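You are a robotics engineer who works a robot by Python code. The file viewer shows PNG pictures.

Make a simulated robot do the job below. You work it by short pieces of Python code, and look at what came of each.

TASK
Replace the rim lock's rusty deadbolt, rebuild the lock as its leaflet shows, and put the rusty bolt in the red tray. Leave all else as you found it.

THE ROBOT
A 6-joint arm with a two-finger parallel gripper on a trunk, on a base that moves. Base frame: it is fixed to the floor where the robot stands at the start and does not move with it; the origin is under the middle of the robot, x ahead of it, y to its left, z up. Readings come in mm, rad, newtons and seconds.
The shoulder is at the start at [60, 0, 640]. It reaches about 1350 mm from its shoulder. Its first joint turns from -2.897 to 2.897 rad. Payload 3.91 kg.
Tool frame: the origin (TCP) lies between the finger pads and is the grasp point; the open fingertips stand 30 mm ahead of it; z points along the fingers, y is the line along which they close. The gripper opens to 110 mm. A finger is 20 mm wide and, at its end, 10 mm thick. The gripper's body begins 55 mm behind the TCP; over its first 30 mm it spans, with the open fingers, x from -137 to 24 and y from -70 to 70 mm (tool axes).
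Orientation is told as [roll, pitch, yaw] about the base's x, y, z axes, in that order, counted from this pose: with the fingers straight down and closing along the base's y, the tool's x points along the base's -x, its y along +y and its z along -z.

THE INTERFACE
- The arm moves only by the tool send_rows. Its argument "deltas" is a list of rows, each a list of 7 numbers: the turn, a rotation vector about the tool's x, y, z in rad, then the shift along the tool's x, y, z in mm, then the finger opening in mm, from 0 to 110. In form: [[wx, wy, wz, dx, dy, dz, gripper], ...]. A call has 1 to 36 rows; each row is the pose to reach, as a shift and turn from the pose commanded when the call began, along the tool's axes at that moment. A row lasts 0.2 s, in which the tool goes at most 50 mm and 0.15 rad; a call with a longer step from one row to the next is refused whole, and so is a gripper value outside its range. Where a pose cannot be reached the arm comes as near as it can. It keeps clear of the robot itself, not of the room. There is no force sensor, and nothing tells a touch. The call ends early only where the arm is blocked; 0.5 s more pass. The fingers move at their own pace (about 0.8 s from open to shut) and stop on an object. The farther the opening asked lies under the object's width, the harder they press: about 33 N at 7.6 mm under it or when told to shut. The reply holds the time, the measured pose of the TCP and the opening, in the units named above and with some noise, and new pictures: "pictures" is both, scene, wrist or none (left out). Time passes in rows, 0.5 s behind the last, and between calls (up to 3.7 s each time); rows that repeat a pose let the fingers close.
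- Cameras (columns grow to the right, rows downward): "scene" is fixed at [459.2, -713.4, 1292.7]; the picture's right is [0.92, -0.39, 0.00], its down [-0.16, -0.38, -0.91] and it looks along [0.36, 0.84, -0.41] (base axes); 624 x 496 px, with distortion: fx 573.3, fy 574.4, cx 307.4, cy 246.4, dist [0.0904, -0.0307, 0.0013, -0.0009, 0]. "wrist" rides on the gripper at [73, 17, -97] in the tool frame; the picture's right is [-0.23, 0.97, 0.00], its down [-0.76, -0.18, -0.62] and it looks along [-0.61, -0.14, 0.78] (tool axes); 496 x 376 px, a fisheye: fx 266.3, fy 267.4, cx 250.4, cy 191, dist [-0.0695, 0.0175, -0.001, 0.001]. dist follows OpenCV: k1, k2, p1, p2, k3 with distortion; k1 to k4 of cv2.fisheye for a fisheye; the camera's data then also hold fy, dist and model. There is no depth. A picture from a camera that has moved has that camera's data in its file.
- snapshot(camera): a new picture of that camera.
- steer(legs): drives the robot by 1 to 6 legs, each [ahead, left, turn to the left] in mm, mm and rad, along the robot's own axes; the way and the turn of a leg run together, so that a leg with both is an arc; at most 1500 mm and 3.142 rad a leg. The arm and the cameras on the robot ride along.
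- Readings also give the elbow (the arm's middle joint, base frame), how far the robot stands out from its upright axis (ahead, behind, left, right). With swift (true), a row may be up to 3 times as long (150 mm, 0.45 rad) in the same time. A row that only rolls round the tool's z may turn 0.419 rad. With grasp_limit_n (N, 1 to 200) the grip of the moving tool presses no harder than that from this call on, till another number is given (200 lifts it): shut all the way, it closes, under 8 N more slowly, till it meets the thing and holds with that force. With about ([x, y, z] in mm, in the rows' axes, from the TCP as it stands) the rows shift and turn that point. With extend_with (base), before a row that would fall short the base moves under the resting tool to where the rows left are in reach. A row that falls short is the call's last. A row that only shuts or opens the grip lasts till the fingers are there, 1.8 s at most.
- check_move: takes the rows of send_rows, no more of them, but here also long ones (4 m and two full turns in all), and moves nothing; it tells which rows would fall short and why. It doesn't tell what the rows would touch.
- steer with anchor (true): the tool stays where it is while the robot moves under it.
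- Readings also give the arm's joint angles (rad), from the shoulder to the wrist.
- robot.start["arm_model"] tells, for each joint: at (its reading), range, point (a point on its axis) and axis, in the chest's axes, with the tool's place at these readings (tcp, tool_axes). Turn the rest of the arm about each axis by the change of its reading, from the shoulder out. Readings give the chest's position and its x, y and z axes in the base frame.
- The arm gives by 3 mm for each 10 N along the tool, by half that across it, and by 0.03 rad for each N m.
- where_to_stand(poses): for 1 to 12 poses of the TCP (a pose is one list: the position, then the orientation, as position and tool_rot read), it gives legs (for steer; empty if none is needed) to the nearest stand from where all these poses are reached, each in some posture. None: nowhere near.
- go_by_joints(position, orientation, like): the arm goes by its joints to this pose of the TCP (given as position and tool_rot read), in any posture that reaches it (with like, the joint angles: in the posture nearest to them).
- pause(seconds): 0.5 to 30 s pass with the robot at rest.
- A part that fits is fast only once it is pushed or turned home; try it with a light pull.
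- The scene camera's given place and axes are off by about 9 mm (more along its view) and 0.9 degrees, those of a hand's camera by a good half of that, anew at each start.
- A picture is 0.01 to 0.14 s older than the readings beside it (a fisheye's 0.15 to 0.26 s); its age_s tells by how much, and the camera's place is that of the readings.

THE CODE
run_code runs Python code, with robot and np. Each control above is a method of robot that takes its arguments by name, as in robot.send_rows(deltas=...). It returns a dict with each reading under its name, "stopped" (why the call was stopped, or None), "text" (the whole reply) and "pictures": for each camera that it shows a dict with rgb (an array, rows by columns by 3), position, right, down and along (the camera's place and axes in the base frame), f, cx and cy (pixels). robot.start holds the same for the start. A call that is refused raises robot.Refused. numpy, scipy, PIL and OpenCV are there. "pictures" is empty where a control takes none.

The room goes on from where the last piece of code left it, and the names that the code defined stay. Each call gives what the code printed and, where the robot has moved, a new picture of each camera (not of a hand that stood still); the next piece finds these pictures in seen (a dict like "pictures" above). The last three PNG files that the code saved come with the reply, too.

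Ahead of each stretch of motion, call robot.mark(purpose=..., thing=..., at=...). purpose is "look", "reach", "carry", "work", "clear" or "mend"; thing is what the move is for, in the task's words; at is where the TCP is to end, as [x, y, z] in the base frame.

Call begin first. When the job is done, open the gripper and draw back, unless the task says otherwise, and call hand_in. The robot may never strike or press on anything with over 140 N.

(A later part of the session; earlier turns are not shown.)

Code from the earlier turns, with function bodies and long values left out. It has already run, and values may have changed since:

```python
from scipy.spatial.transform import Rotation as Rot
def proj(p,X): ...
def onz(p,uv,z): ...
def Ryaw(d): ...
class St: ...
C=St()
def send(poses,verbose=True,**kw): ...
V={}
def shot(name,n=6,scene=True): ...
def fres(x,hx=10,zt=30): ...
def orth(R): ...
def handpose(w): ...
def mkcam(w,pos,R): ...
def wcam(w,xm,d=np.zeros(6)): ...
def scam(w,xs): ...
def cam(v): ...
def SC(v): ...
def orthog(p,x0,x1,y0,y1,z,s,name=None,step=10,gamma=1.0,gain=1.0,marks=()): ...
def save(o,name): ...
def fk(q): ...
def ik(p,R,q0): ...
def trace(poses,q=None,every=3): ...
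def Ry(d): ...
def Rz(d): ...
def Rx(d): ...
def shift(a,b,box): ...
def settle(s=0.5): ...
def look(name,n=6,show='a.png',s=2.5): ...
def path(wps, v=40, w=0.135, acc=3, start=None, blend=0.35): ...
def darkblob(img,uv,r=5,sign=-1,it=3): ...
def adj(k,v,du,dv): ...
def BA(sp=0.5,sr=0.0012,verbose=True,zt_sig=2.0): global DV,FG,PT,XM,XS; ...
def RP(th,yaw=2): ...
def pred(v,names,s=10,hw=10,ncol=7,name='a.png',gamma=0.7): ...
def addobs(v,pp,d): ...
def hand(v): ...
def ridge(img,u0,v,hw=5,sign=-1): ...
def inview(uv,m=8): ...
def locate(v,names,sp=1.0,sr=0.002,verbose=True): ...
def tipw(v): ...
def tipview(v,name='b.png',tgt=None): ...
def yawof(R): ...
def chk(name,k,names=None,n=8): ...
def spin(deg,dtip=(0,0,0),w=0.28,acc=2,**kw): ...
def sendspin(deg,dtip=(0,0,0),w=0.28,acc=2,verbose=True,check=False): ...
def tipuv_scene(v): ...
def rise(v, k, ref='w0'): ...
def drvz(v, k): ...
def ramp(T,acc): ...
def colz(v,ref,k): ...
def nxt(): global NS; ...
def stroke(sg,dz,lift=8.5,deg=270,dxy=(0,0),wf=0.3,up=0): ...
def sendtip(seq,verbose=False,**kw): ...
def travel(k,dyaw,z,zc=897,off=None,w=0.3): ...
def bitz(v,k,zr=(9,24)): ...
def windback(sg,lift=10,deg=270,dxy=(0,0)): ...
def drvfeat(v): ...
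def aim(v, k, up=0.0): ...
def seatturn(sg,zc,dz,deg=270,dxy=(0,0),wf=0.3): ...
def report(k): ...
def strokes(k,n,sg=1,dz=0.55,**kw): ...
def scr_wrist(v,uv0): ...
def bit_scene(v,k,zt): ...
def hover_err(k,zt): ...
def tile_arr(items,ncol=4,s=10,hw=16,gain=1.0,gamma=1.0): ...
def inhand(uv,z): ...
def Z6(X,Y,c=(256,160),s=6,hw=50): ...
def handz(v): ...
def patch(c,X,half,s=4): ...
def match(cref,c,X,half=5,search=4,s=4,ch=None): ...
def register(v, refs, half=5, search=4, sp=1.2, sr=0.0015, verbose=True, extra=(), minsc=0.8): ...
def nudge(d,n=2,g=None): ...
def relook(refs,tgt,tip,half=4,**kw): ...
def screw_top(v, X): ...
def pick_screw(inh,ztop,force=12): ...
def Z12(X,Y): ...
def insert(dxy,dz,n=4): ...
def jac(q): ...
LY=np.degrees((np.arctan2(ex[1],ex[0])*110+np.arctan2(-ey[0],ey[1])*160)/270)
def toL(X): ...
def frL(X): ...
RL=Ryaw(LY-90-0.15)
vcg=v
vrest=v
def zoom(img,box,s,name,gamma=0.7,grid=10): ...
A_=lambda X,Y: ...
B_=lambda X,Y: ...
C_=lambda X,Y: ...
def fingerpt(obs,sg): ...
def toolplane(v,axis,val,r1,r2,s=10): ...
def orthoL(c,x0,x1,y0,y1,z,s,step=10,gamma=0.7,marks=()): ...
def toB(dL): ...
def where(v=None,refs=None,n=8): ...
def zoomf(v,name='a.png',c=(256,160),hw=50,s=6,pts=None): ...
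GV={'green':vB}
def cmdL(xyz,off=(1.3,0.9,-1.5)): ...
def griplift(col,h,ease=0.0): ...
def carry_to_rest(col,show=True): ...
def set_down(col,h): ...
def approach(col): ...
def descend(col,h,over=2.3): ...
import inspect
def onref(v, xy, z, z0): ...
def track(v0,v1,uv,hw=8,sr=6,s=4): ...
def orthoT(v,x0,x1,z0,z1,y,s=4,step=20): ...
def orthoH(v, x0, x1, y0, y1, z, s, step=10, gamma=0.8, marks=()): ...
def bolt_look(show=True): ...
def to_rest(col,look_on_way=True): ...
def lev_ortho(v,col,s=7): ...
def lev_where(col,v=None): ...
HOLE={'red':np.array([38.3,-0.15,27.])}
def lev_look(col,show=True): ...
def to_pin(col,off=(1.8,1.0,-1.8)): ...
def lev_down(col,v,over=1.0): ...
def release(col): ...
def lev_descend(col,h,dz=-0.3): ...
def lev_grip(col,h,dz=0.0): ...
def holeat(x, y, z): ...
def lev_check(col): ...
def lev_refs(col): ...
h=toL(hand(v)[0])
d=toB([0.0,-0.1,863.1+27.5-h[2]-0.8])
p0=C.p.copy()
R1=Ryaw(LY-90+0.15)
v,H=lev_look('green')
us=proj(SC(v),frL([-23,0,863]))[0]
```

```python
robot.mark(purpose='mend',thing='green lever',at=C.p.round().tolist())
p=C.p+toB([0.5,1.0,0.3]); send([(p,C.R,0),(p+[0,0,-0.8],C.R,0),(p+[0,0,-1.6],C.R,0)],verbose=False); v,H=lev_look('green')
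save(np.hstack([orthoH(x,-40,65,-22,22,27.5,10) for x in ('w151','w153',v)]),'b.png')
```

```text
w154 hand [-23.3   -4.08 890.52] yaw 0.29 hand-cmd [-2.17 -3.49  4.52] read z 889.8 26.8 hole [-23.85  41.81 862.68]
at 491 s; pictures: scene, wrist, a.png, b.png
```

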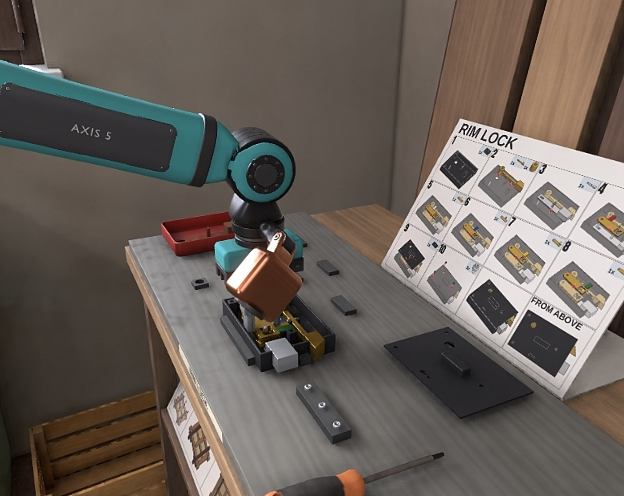

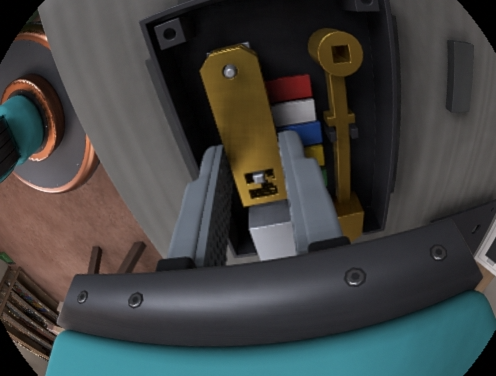

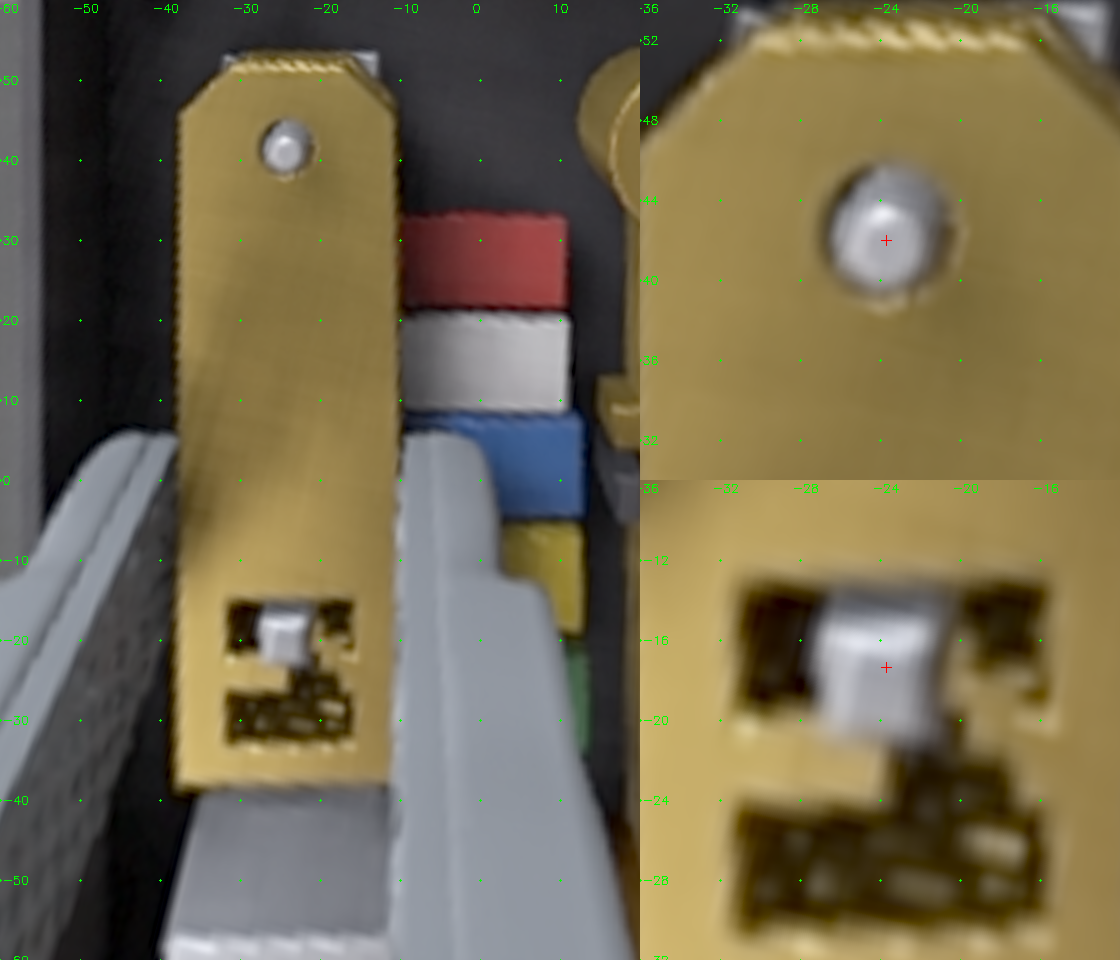

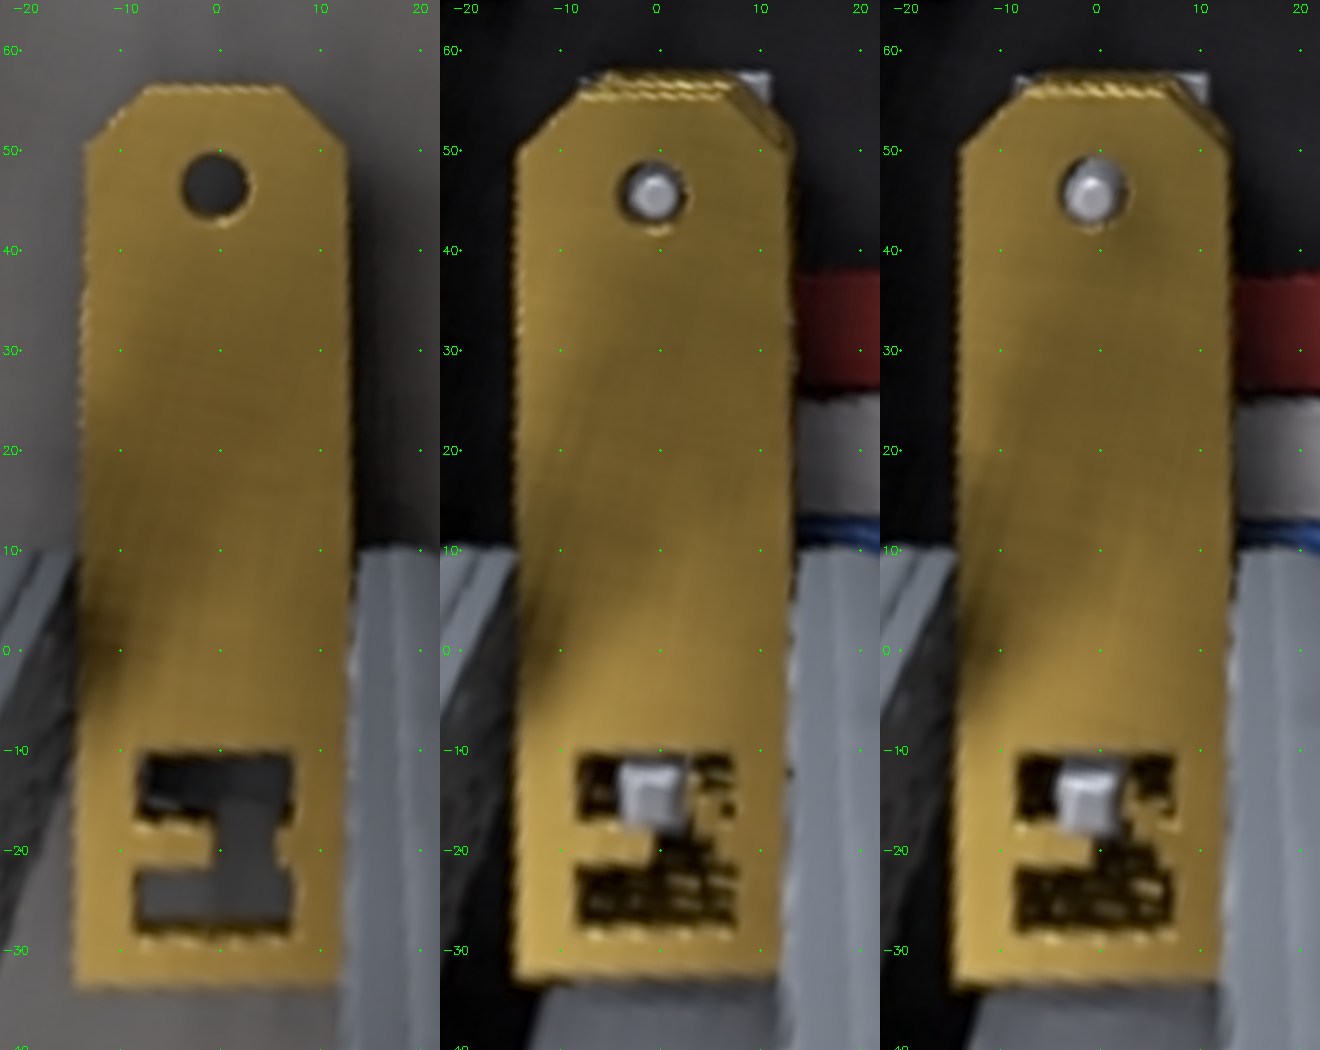

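```python
robot.mark(purpose='clear',thing='green lever',at=(C.p*[1,1,0]+[0,0,908]).round().tolist())
p=C.p+toB([0,-0.6,1.5]); send([(p,C.R,0),(p,C.R,33)],verbose=False); v=lev_check('green')
us=proj(SC(v),frL([-23,0,863]))[0]
save(tile_arr([(V[x]['S']['f32'],tuple(us),x) for x in (GV['green'],v)],s=10,hw=36,gamma=0.7),'b.png')
```

```text
w155 hand [-23.19  -3.89 890.17] hand-cmd [-2.09 -2.69  2.67]
at 492 s; pictures: scene, wrist, a.png, b.png
```

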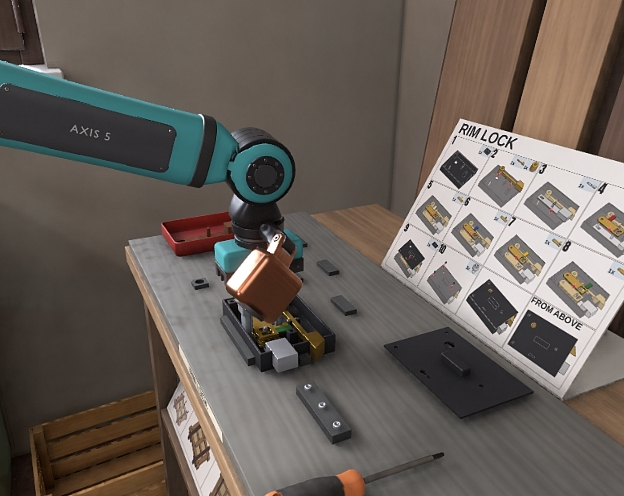

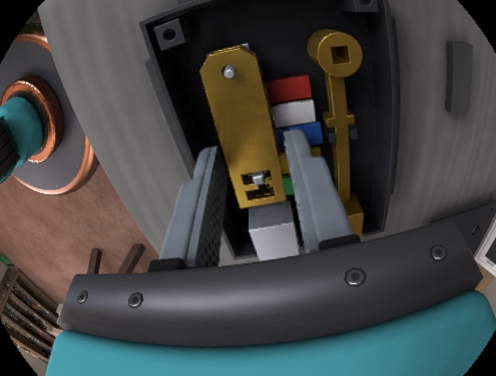

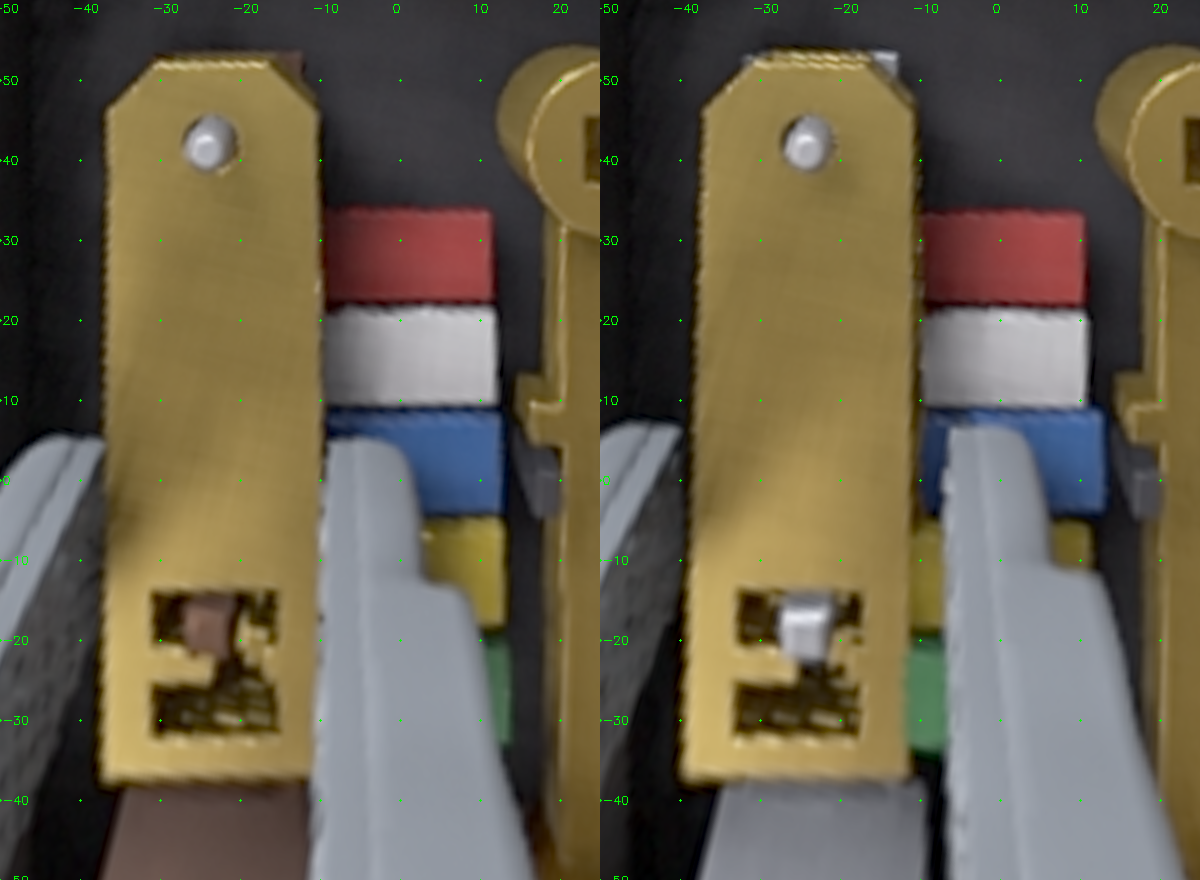

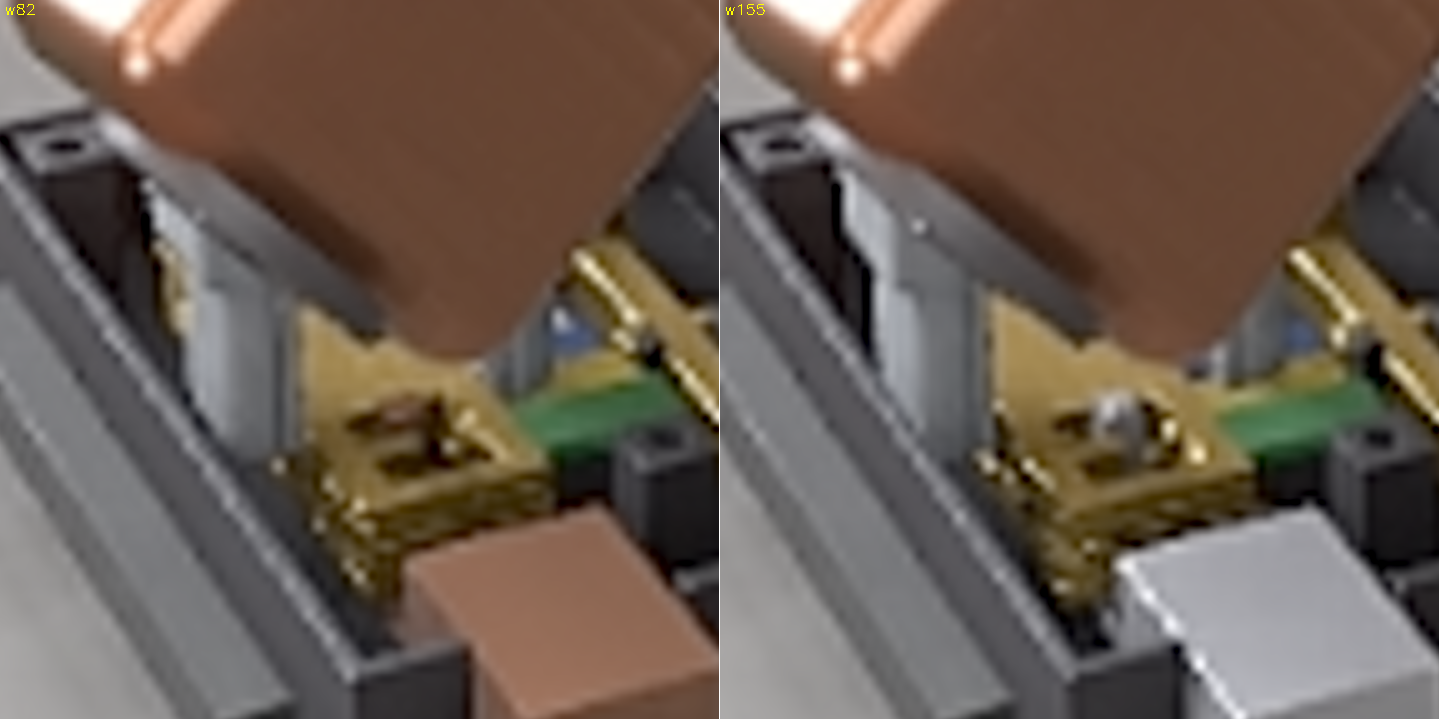

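```python
print(toL(hand(vrest)[0]),V[vrest]['gw'],V[vrest]['cmd'][0],yawof(V[vrest]['cmd'][1]),yawof(V[vcg]['cmd'][1]),yawof(RL),toL(hand(vcg)[0]))
RC=V[vcg]['cmd'][1]; HR=toL(hand(vrest)[0])
robot.mark(purpose='reach',thing='cover',at=frL(HR).round().tolist())
tg=cmdL(HR+[0,0,14],(1.8,1.0,-2.0)); p=C.p.copy(); dirn=tg-p; dirn[2]=0; dirn/=np.linalg.norm(dirn)
up=[(np.array([p[0]+0.2,p[1]+0.3,z]),RL,33) for z in (p[2]+3,p[2]+10)]
send(up+path([(p*[1,1,0]+[0,0,910],RL,33),(p*[1,1,0]+dirn*25+[0,0,920],RL,30),(tg*[1,1,0]-dirn*14+[0,0,916],RC,26),(tg,RC,26)],v=40,acc=2,start=up[-1]),verbose=False)
v=nxt(); settle(); shot(v,8); print(v,toL(hand(v)[0]))
save(np.hstack([orthoL(cam(x),105,235,-280,-100,HR[2]-30,5,gamma=0.5) for x in (vrest,v)]),'a.png')
```

```text
[ 170.18 -189.38  881.65] 21.7 [ 887.51 -216.09  877.8 ] -87.96811428626003 -87.96811428626003 -87.96811428626003 [  0.16   0.29 901.37]
w156 [ 168.99 -191.34  895.47]
at 496 s; pictures: scene, wrist, a.png
```

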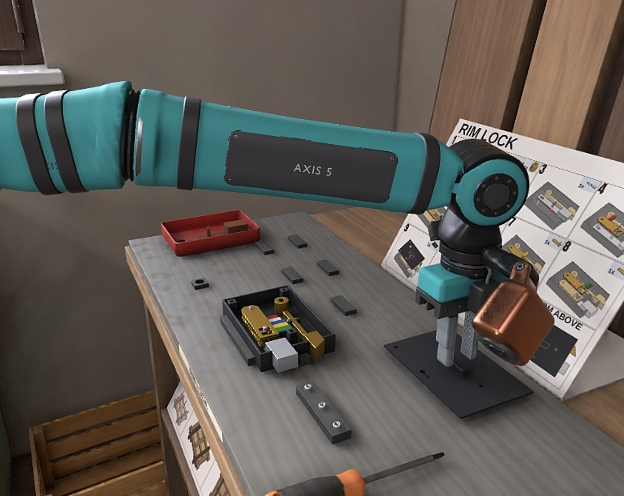

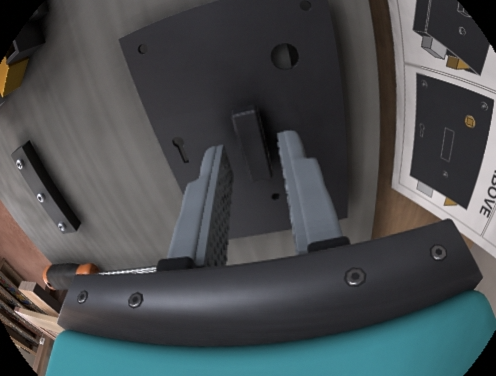

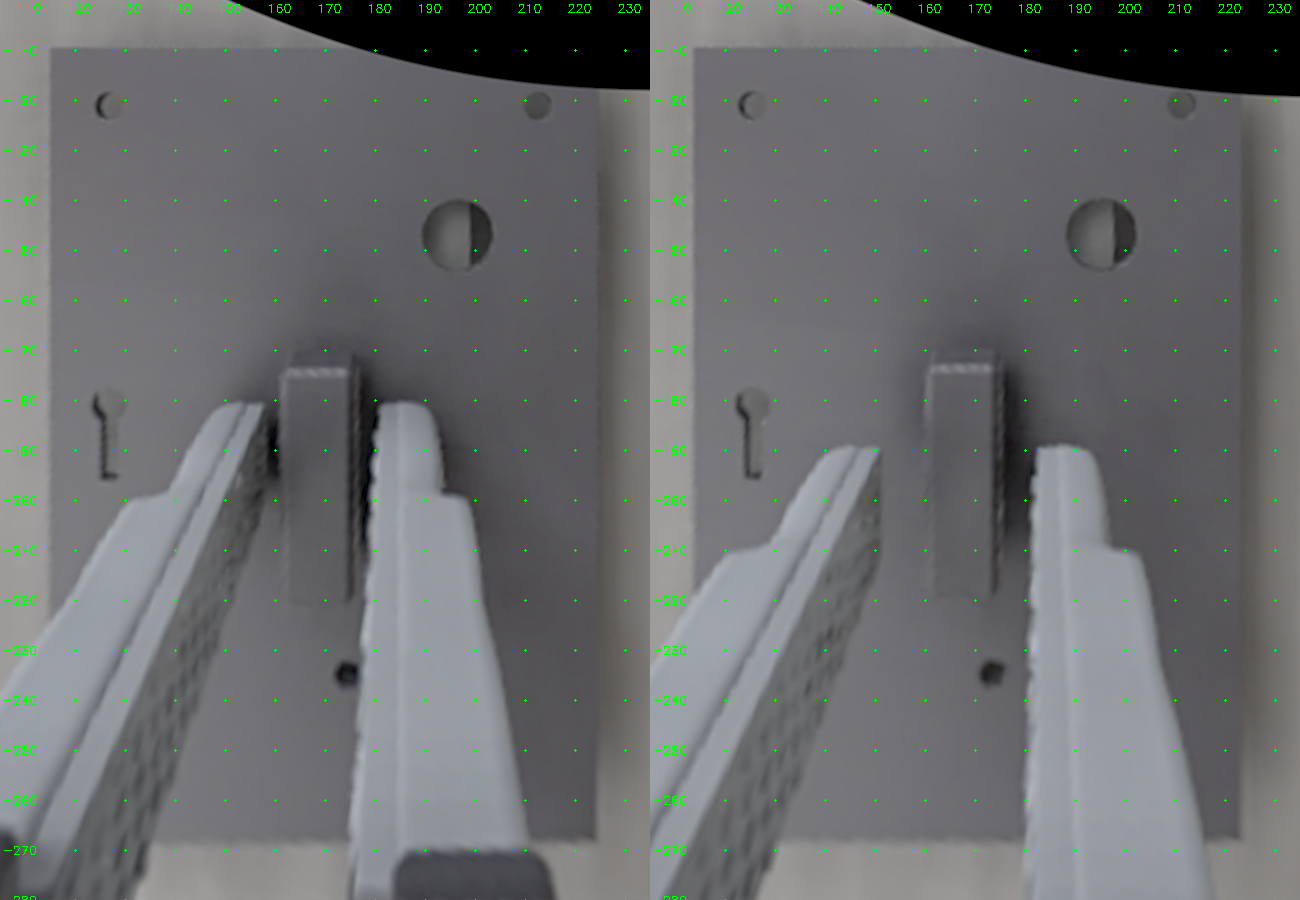

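```python
zc=HR[2]-30
REFR=[(vrest,frL([x,y,zc])) for x,y in ((126.7,-121),(212.3,-121),(196.3,-146.7),(126.7,-181),(126.5,-193),(174.3,-234.7),(115,-110),(224,-267.5))]
register(v,REFR,half=6,sp=3); h=toL(hand(v)[0]); print(h-HR)
us=proj(SC(v),frL([0,-5,860]))[0]
save(np.vstack([tile_arr([(V[x]['S']['f32'],tuple(us),x)],s=10,hw=64,gamma=0.7)[160:1120] for x in (vrest,v)]),'a.png')
```

```text
register w156 [ 1.26 -0.08 -0.04] [-0.18 -0.05 -0.85] {0: [0.1, -0.0], 2: [-0.0, 0.0], 3: [-0.1, -0.1], 4: [0.1, 0.2], 6: [-0.0, -0.1], 7: [-0.1, 0.1]} hand [ 886.58 -218.99  895.44] -cmd [-1.65 -3.09  1.79]
[ 0.07 -2.09 13.79]
at 496 s; pictures: a.png
```

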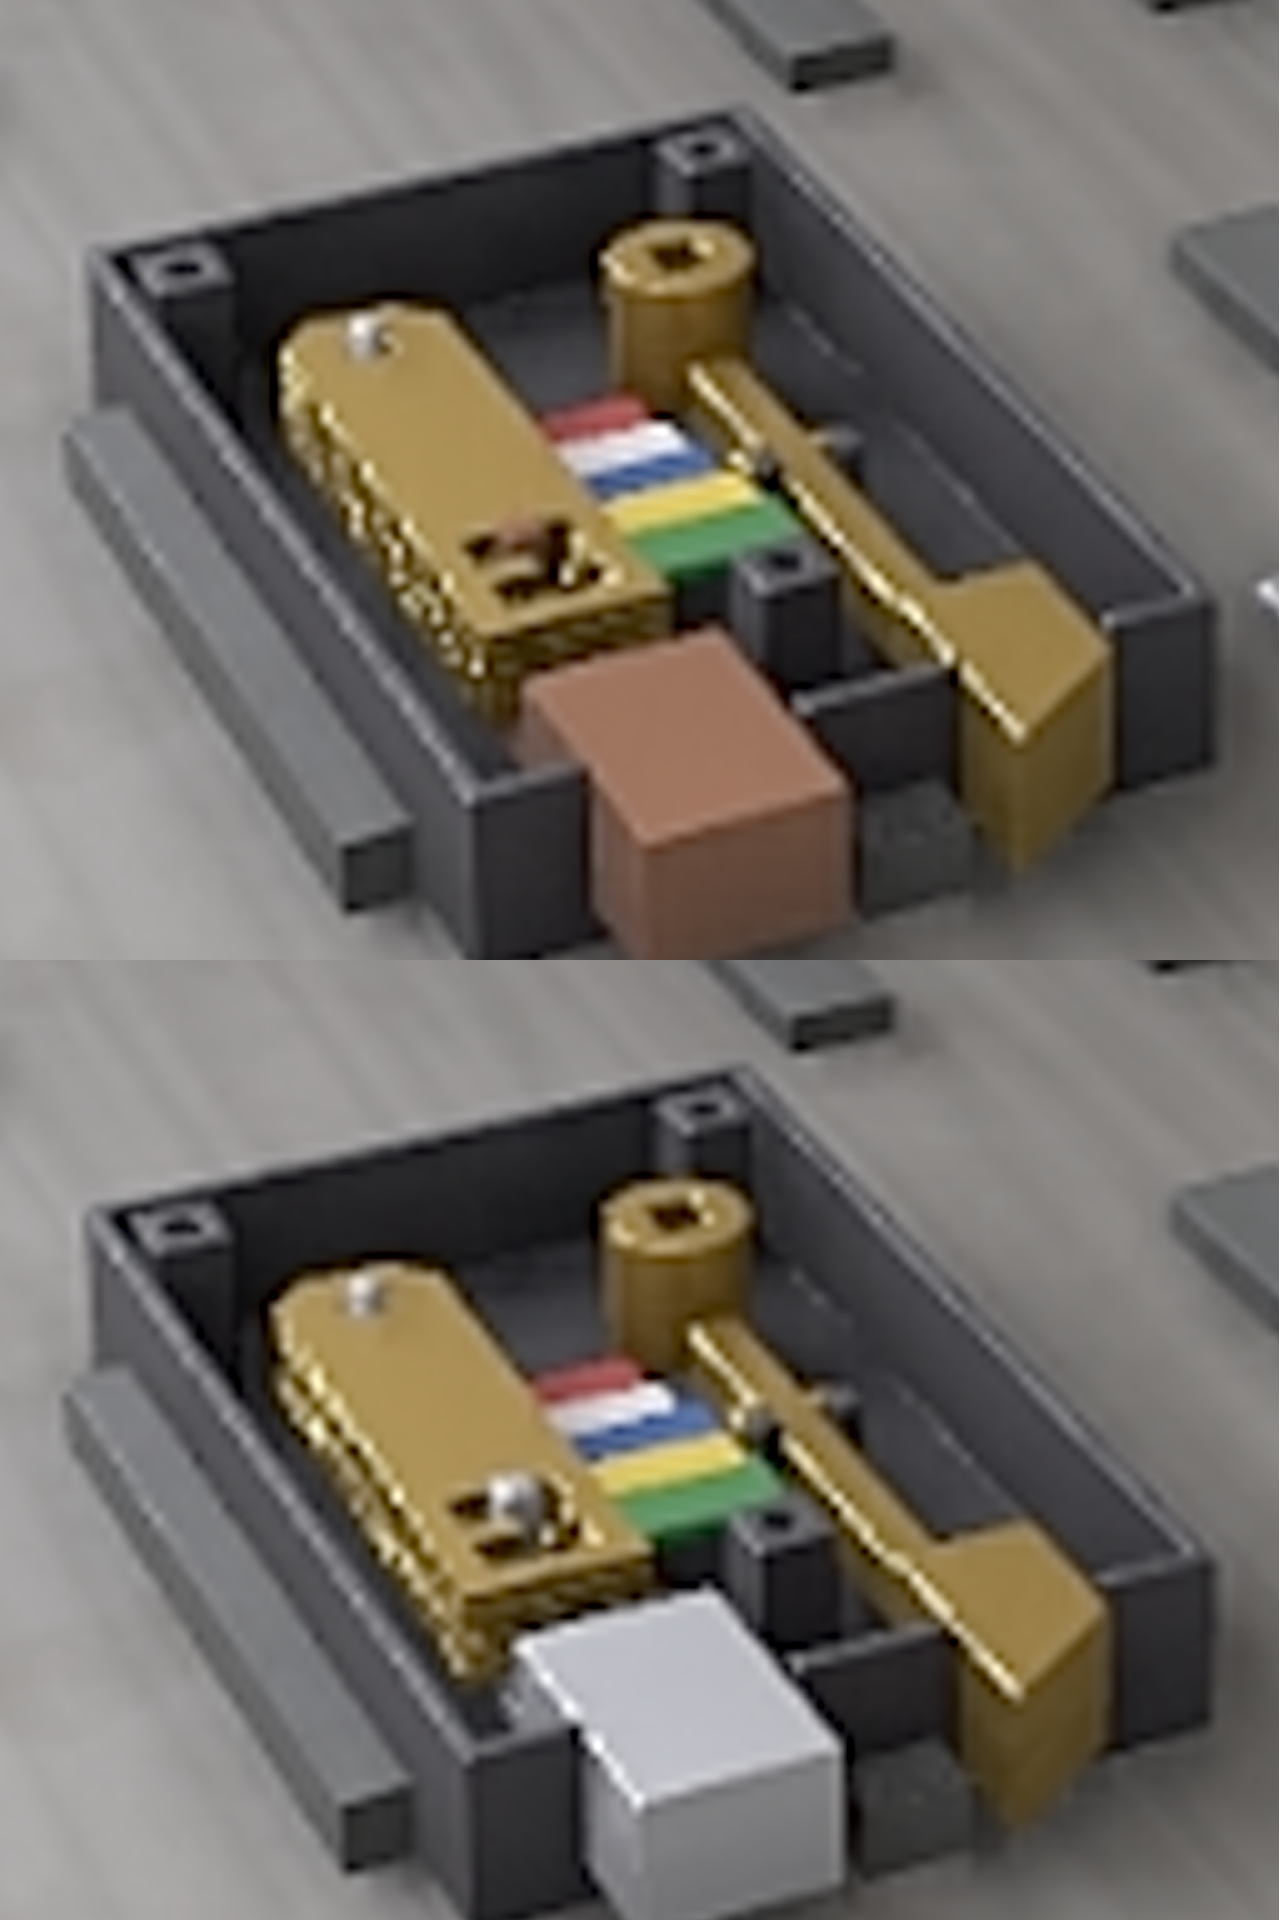

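```python
d=toB(HR-h+[-0.3,-0.2,0.2]); p0=C.p.copy()
send([(p0+d*[min(1,2*s),min(1,2*s),s],RC,26-4*s) for s in ramp(3,1.5)]+[(p0+d,RC,0)],grasp_limit_n=30,verbose=False)
v=nxt(); settle(); shot(v,8); vcg2=v; print(v,toL(hand(v)[0]),V[v]['gw'],C.last['position'][2]-C.p[2])
save(np.hstack([orthoH(x,-90,90,-65,65,30.2,5,gamma=0.5) for x in (vcg,v)]),'a.png')
```

```text
w157 [ 168.63 -190.    882.51] 13.7 1.4360369121072836
at 499 s; pictures: scene, wrist, a.png
```

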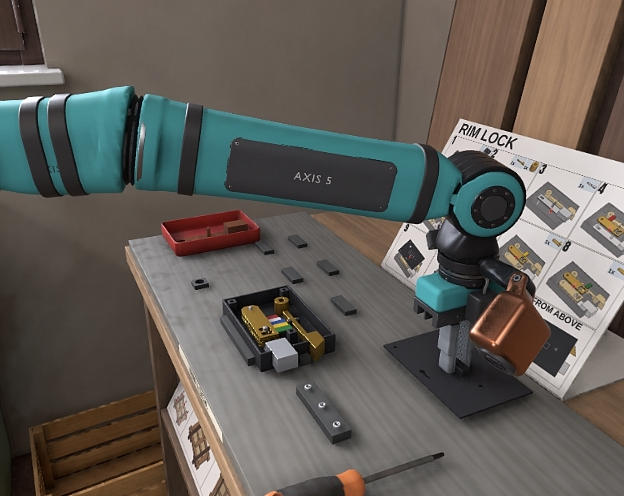

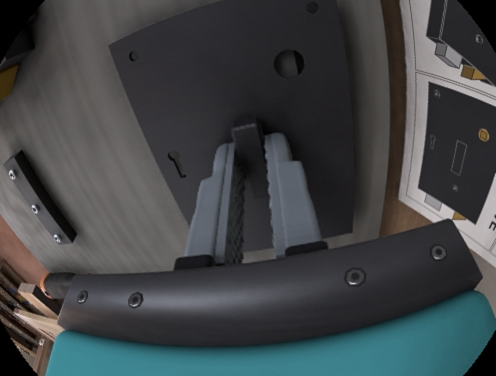

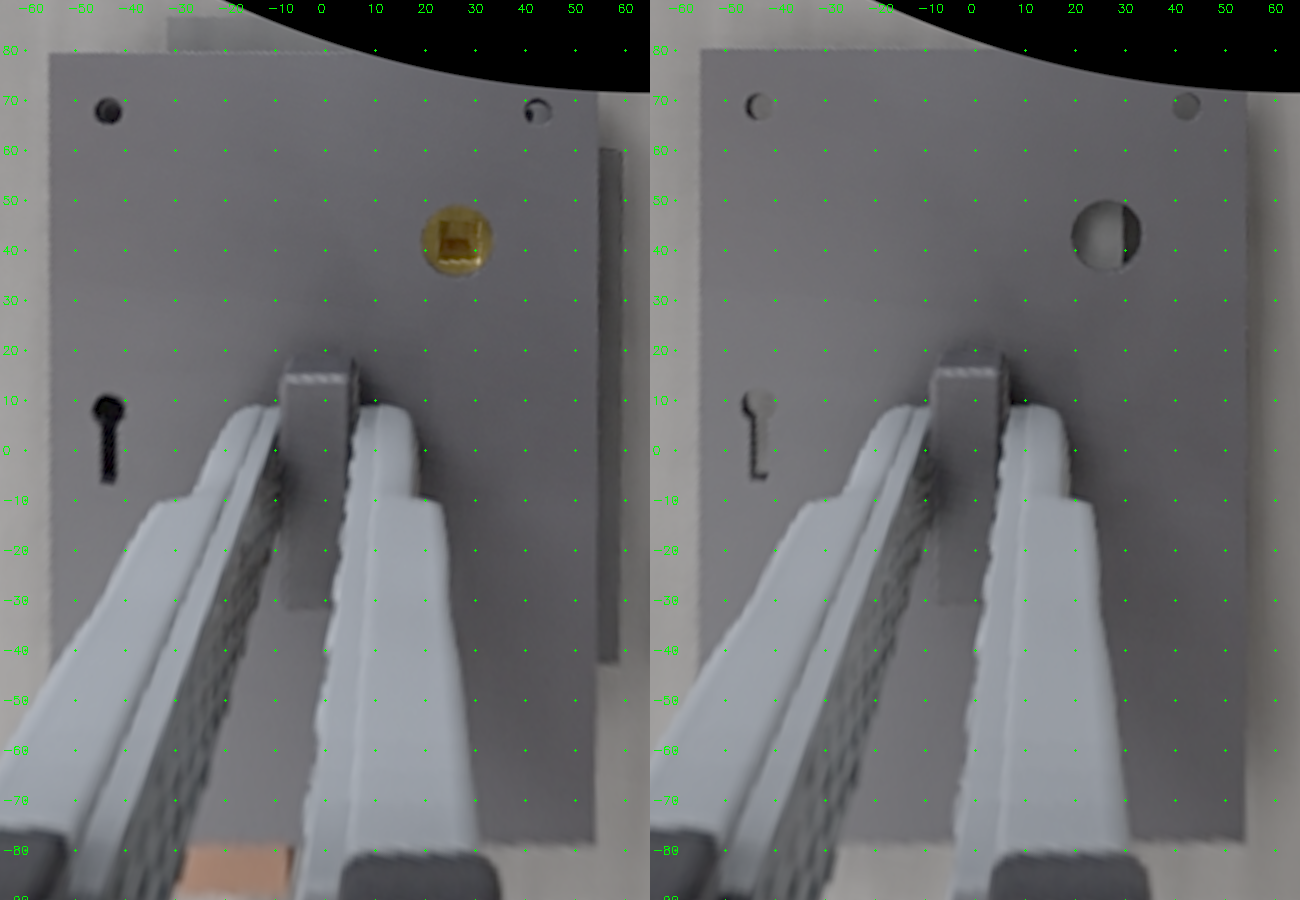

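```python
CT=np.array([0.26,-0.6,901.4])
robot.mark(purpose='carry',thing='cover',at=frL(CT).round().tolist())
tg=cmdL(CT+[0,0,7],(2.2,0.8,-1.8)); p=C.p.copy(); dirn=tg-p; dirn[2]=0; dirn/=np.linalg.norm(dirn)
send(path([(p+[0,0,22],RC,0),(p*[1,1,0]+dirn*30+[0,0,922],RC,0),(tg*[1,1,0]-dirn*16+[0,0,924],RC,0),(tg+[0,0,5],RC,0),(tg,RC,0)],v=32,acc=2.5),verbose=False)
v=nxt(); settle(); shot(v,10); print(v,toL(hand(v)[0]),V[v]['gw'])
a=tile_arr([(V[x]['f32'],(248,188),x) for x in (vcg,v)],s=1.6,hw=248,gamma=0.6)[96:700]; save(a,'a.png')
save(np.hstack([orthoH(x,-90,90,-65,65,30.2,5,gamma=0.5) for x in (vcg2,v)]),'b.png')
```

```text
w158 [ -0.45  -0.25 907.16] 13.7
at 502 s; pictures: scene, wrist, a.png, b.png
```

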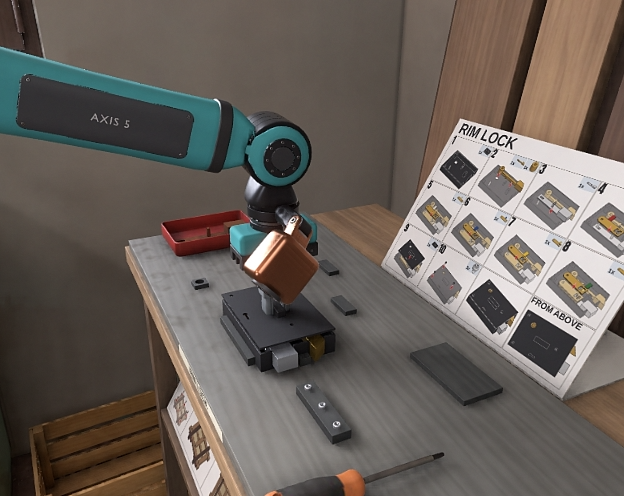

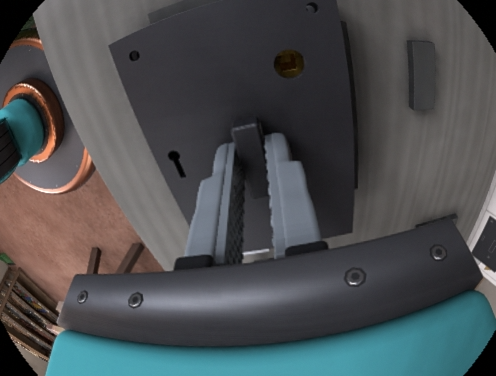

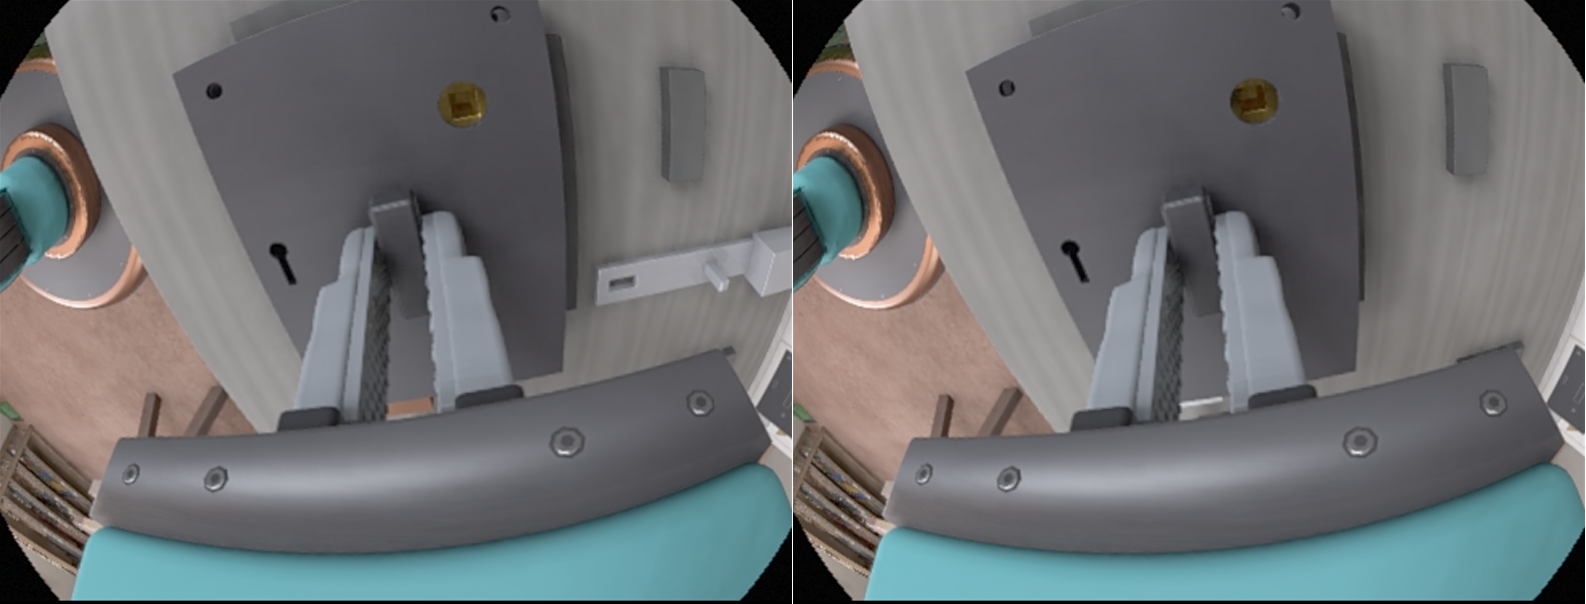

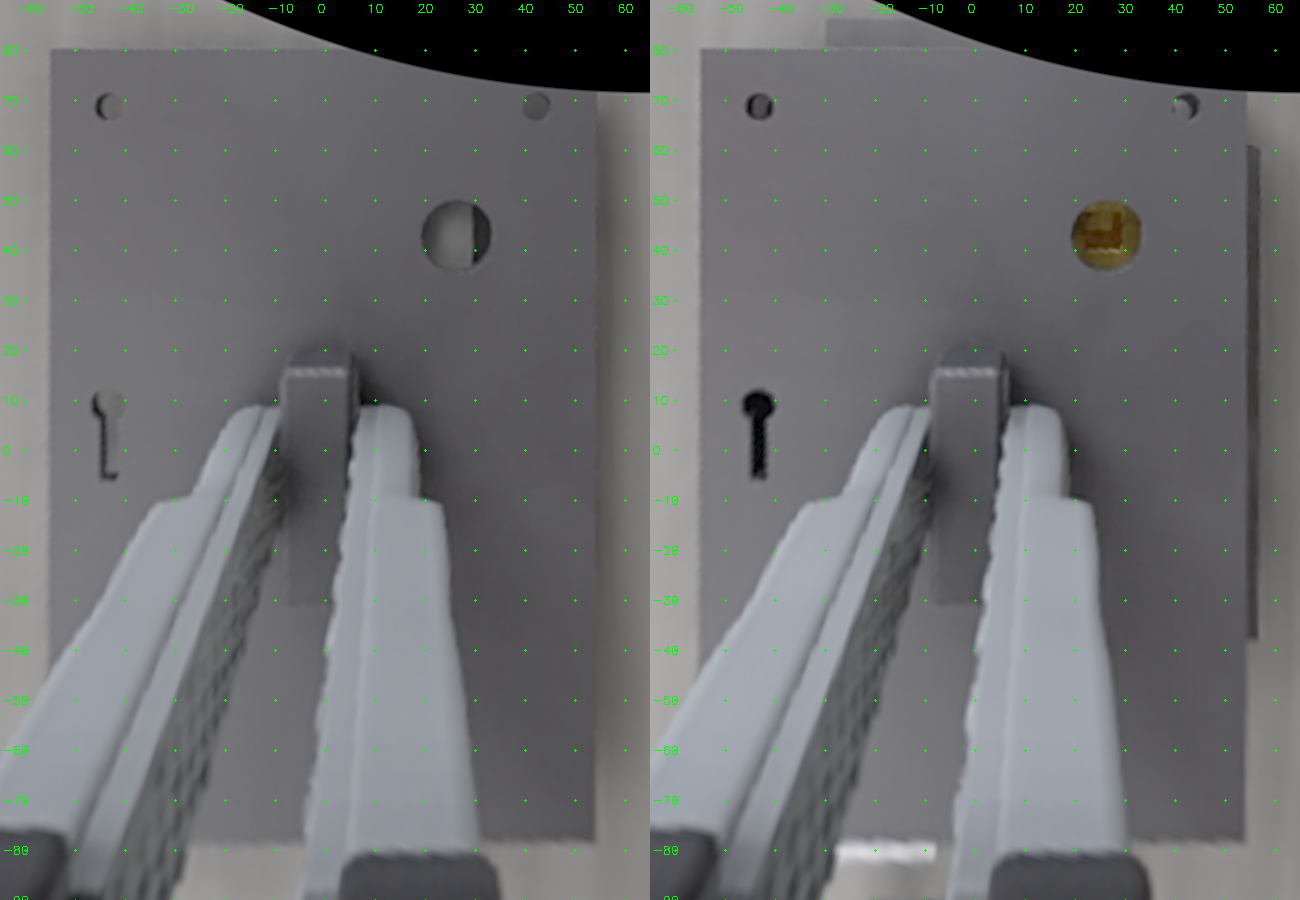

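```python
c0=cam(vcg)
REFV=[(vcg,onz(c0,[uv],z)[0]) for uv,z in (((145,13.8),853),((350.6,21.3),853),((360,192.5),853),((413,42),847),((440,43),847),((439.4,111),847),((419,113),847))]
def cov_look(v=None,show=True):
    if v is None: v=nxt(); settle(); shot(v,10)
    ex=[]; c=cam(v); X=frL([26.2,41.9,866.9]); uv,sc=match(cam(vcg),c,X,4.3,3)
    if sc>0.6: ex=[(X,uv)]
    register(v,REFV,half=3,search=3,extra=ex,minsc=0.7); hp,hR=hand(v); h=toL(hp); dy=yawof(hR)-yawof(hand(vcg)[1])
    print(v,'hand-seat',h-CT,'dyaw',round(dy,2),'tilt',(Rot.from_matrix(hR@hand(vcg)[1].T).as_rotvec()*1e3).round(1),'read z',V[v]['read'][0][2],'cmd',C.p[2])
    if show:
        T=[]
        for x in (vcg,v):
            T.append(np.hstack([orthoL(cam(x),a-8,a+8,b-8,b+8,868.3,20,gamma=0.45,step=4) for a,b in ((-43.5,67.8),(42.3,67.8),(26.3,42))]))
        us=proj(SC(v),frL([0,-20,868]))[0]
        S=tile_arr([(V[x]['S']['f32'],tuple(us),x) for x in (vcg,v)],s=4,hw=60,gamma=0.6)
        save(np.vstack(T+[S]),'a.png')
    return v,h-CT,dy
v,e,dy=cov_look(v)
```

```text
register w158 [ 0.97 -0.24  0.53] [-0.11 -0.72  0.39] {0: [0.1, 0.2], 1: [-0.0, -0.3], 2: [-0.1, -0.3], 3: [-0.1, -0.0], 4: [-0.1, -0.1], 5: [0.3, 0.5], 6: [0.1, 0.1]} hand [709.69 -34.64 907.69] -cmd [-1.95 -0.72  1.09]
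w158 hand-seat [0.25 0.07 6.29] dyaw 0.04 tilt [ 7.7 -2.1  0.8] read z 907.9 cmd 906.6000000000001
Traceback (most recent call last):
  File "code174", line 17, in <module>
    v,e,dy=cov_look(v)
           ~~~~~~~~^^^
  File "code174", line 15, in cov_look
    save(np.vstack(T+[S]),'a.png')
         ~~~~~~~~~^^^^^^^
ValueError: all the input array dimensions except for the concatenation axis must match exactly, but along dimension 1, the array at index 0 has size 959 and the array at index 2 has size 960
at 502 s; pictures: none, as the robot has not moved
```

```python
src=inspect.getsource(cov_look).replace("save(np.vstack(T+[S]),'a.png')","save(np.vstack([t[:,:950] for t in T+[S]]),'a.png')"); exec(src)
d=toB([-0.5,0,-7.6]); p0=C.p.copy()
send([(p0+d*[min(1,2*s),min(1,2*s),s],RC,0) for s in ramp(3,1.5)],verbose=False); v,e,dy=cov_look()
```

```text
register w159 [ 0.66 -0.47  0.55] [ 0.46  0.75 -0.5 ] {'x': [0.5, 0.4], 0: [-0.0, -0.1], 1: [-0.0, -0.4], 2: [-0.2, 0.2], 3: [-0.0, -0.4], 4: [0.2, 0.3], 5: [-0.3, -0.3], 6: [-0.1, 0.1]} hand [710.39 -34.31 901.66] -cmd [-0.75 -0.37  2.66]
w159 hand-seat [0.96 0.38 0.26] dyaw -0.05 tilt [ 8.8 -1.3 -0.9] read z 901.9 cmd 899.0000000000001
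at 504 s; pictures: scene, wrist, a.png
```

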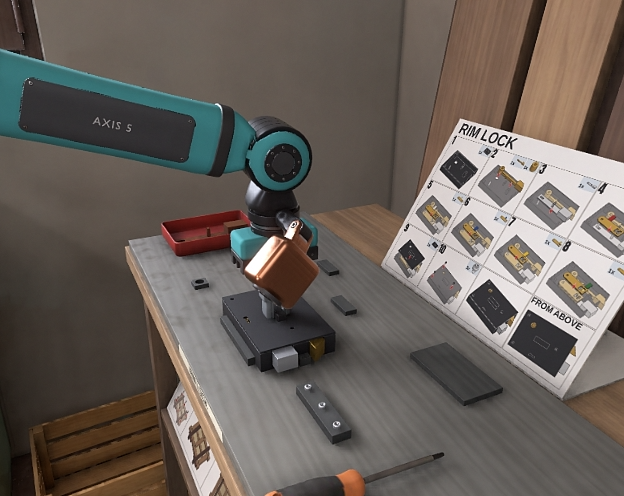

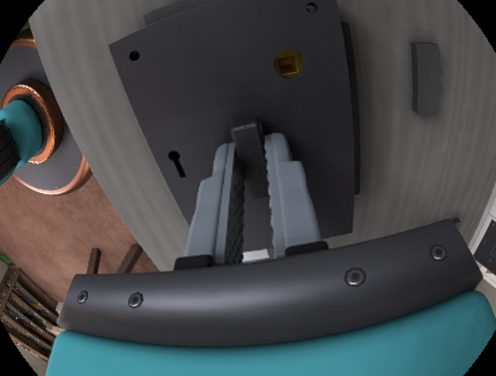

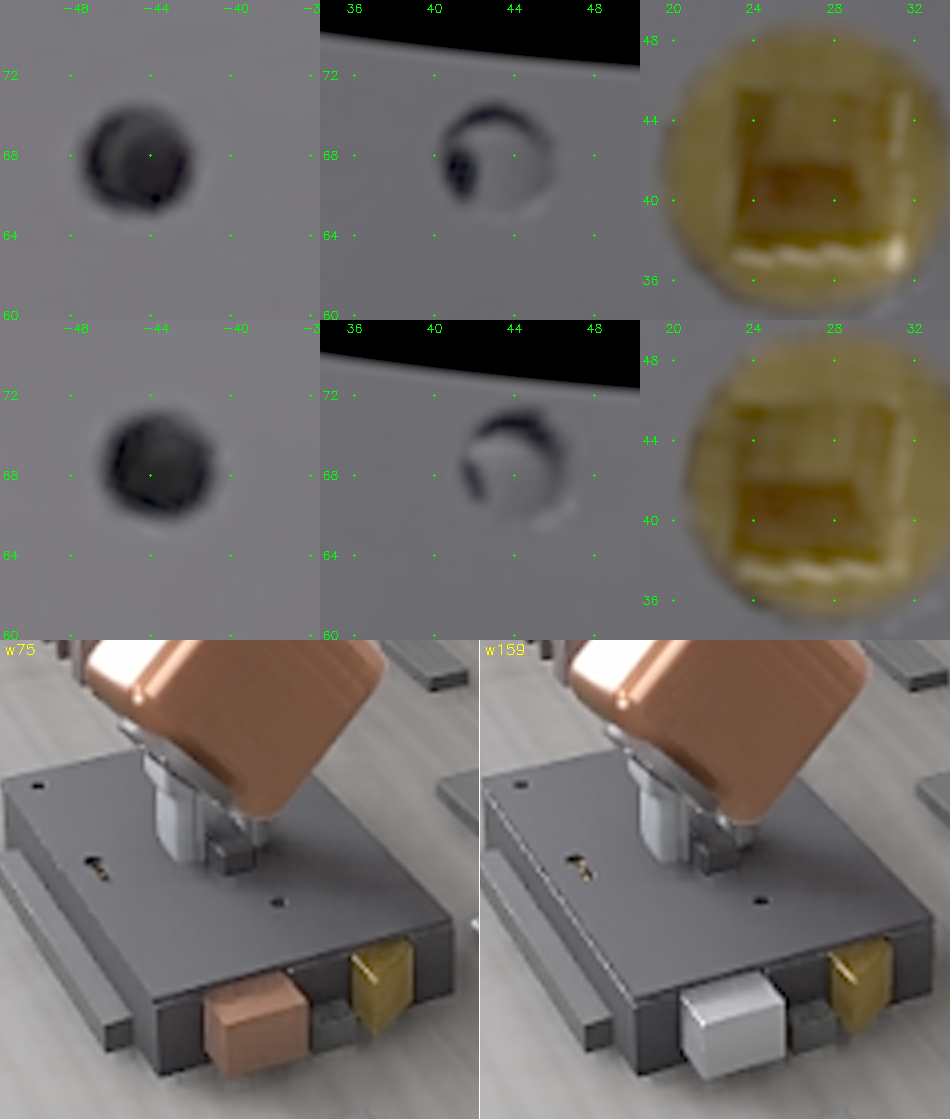

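```python
robot.mark(purpose='work',thing='cover',at=frL(CT).round().tolist())
nudge(toB([-1.3,-0.8,0.7]),n=3); v,e,dy=cov_look()
```

```text
register w160 [ 0.38 -0.26 -0.38] [0.23 0.53 0.43] {'x': [0.5, 0.2], 0: [-0.0, 0.0], 1: [-0.1, -0.4], 2: [-0.1, -0.1], 3: [0.1, -0.1], 4: [-0.2, -0.1], 5: [-0.1, 0.2], 6: [0.1, 0.1]} hand [709.3  -36.26 901.55] -cmd [-0.57 -1.46  1.85]
w160 hand-seat [-0.2  -1.53  0.15] dyaw -0.02 tilt [ 6.9 -1.7 -0.3] read z 902.4 cmd 899.7000000000002
at 505 s; pictures: scene, wrist, a.png
```

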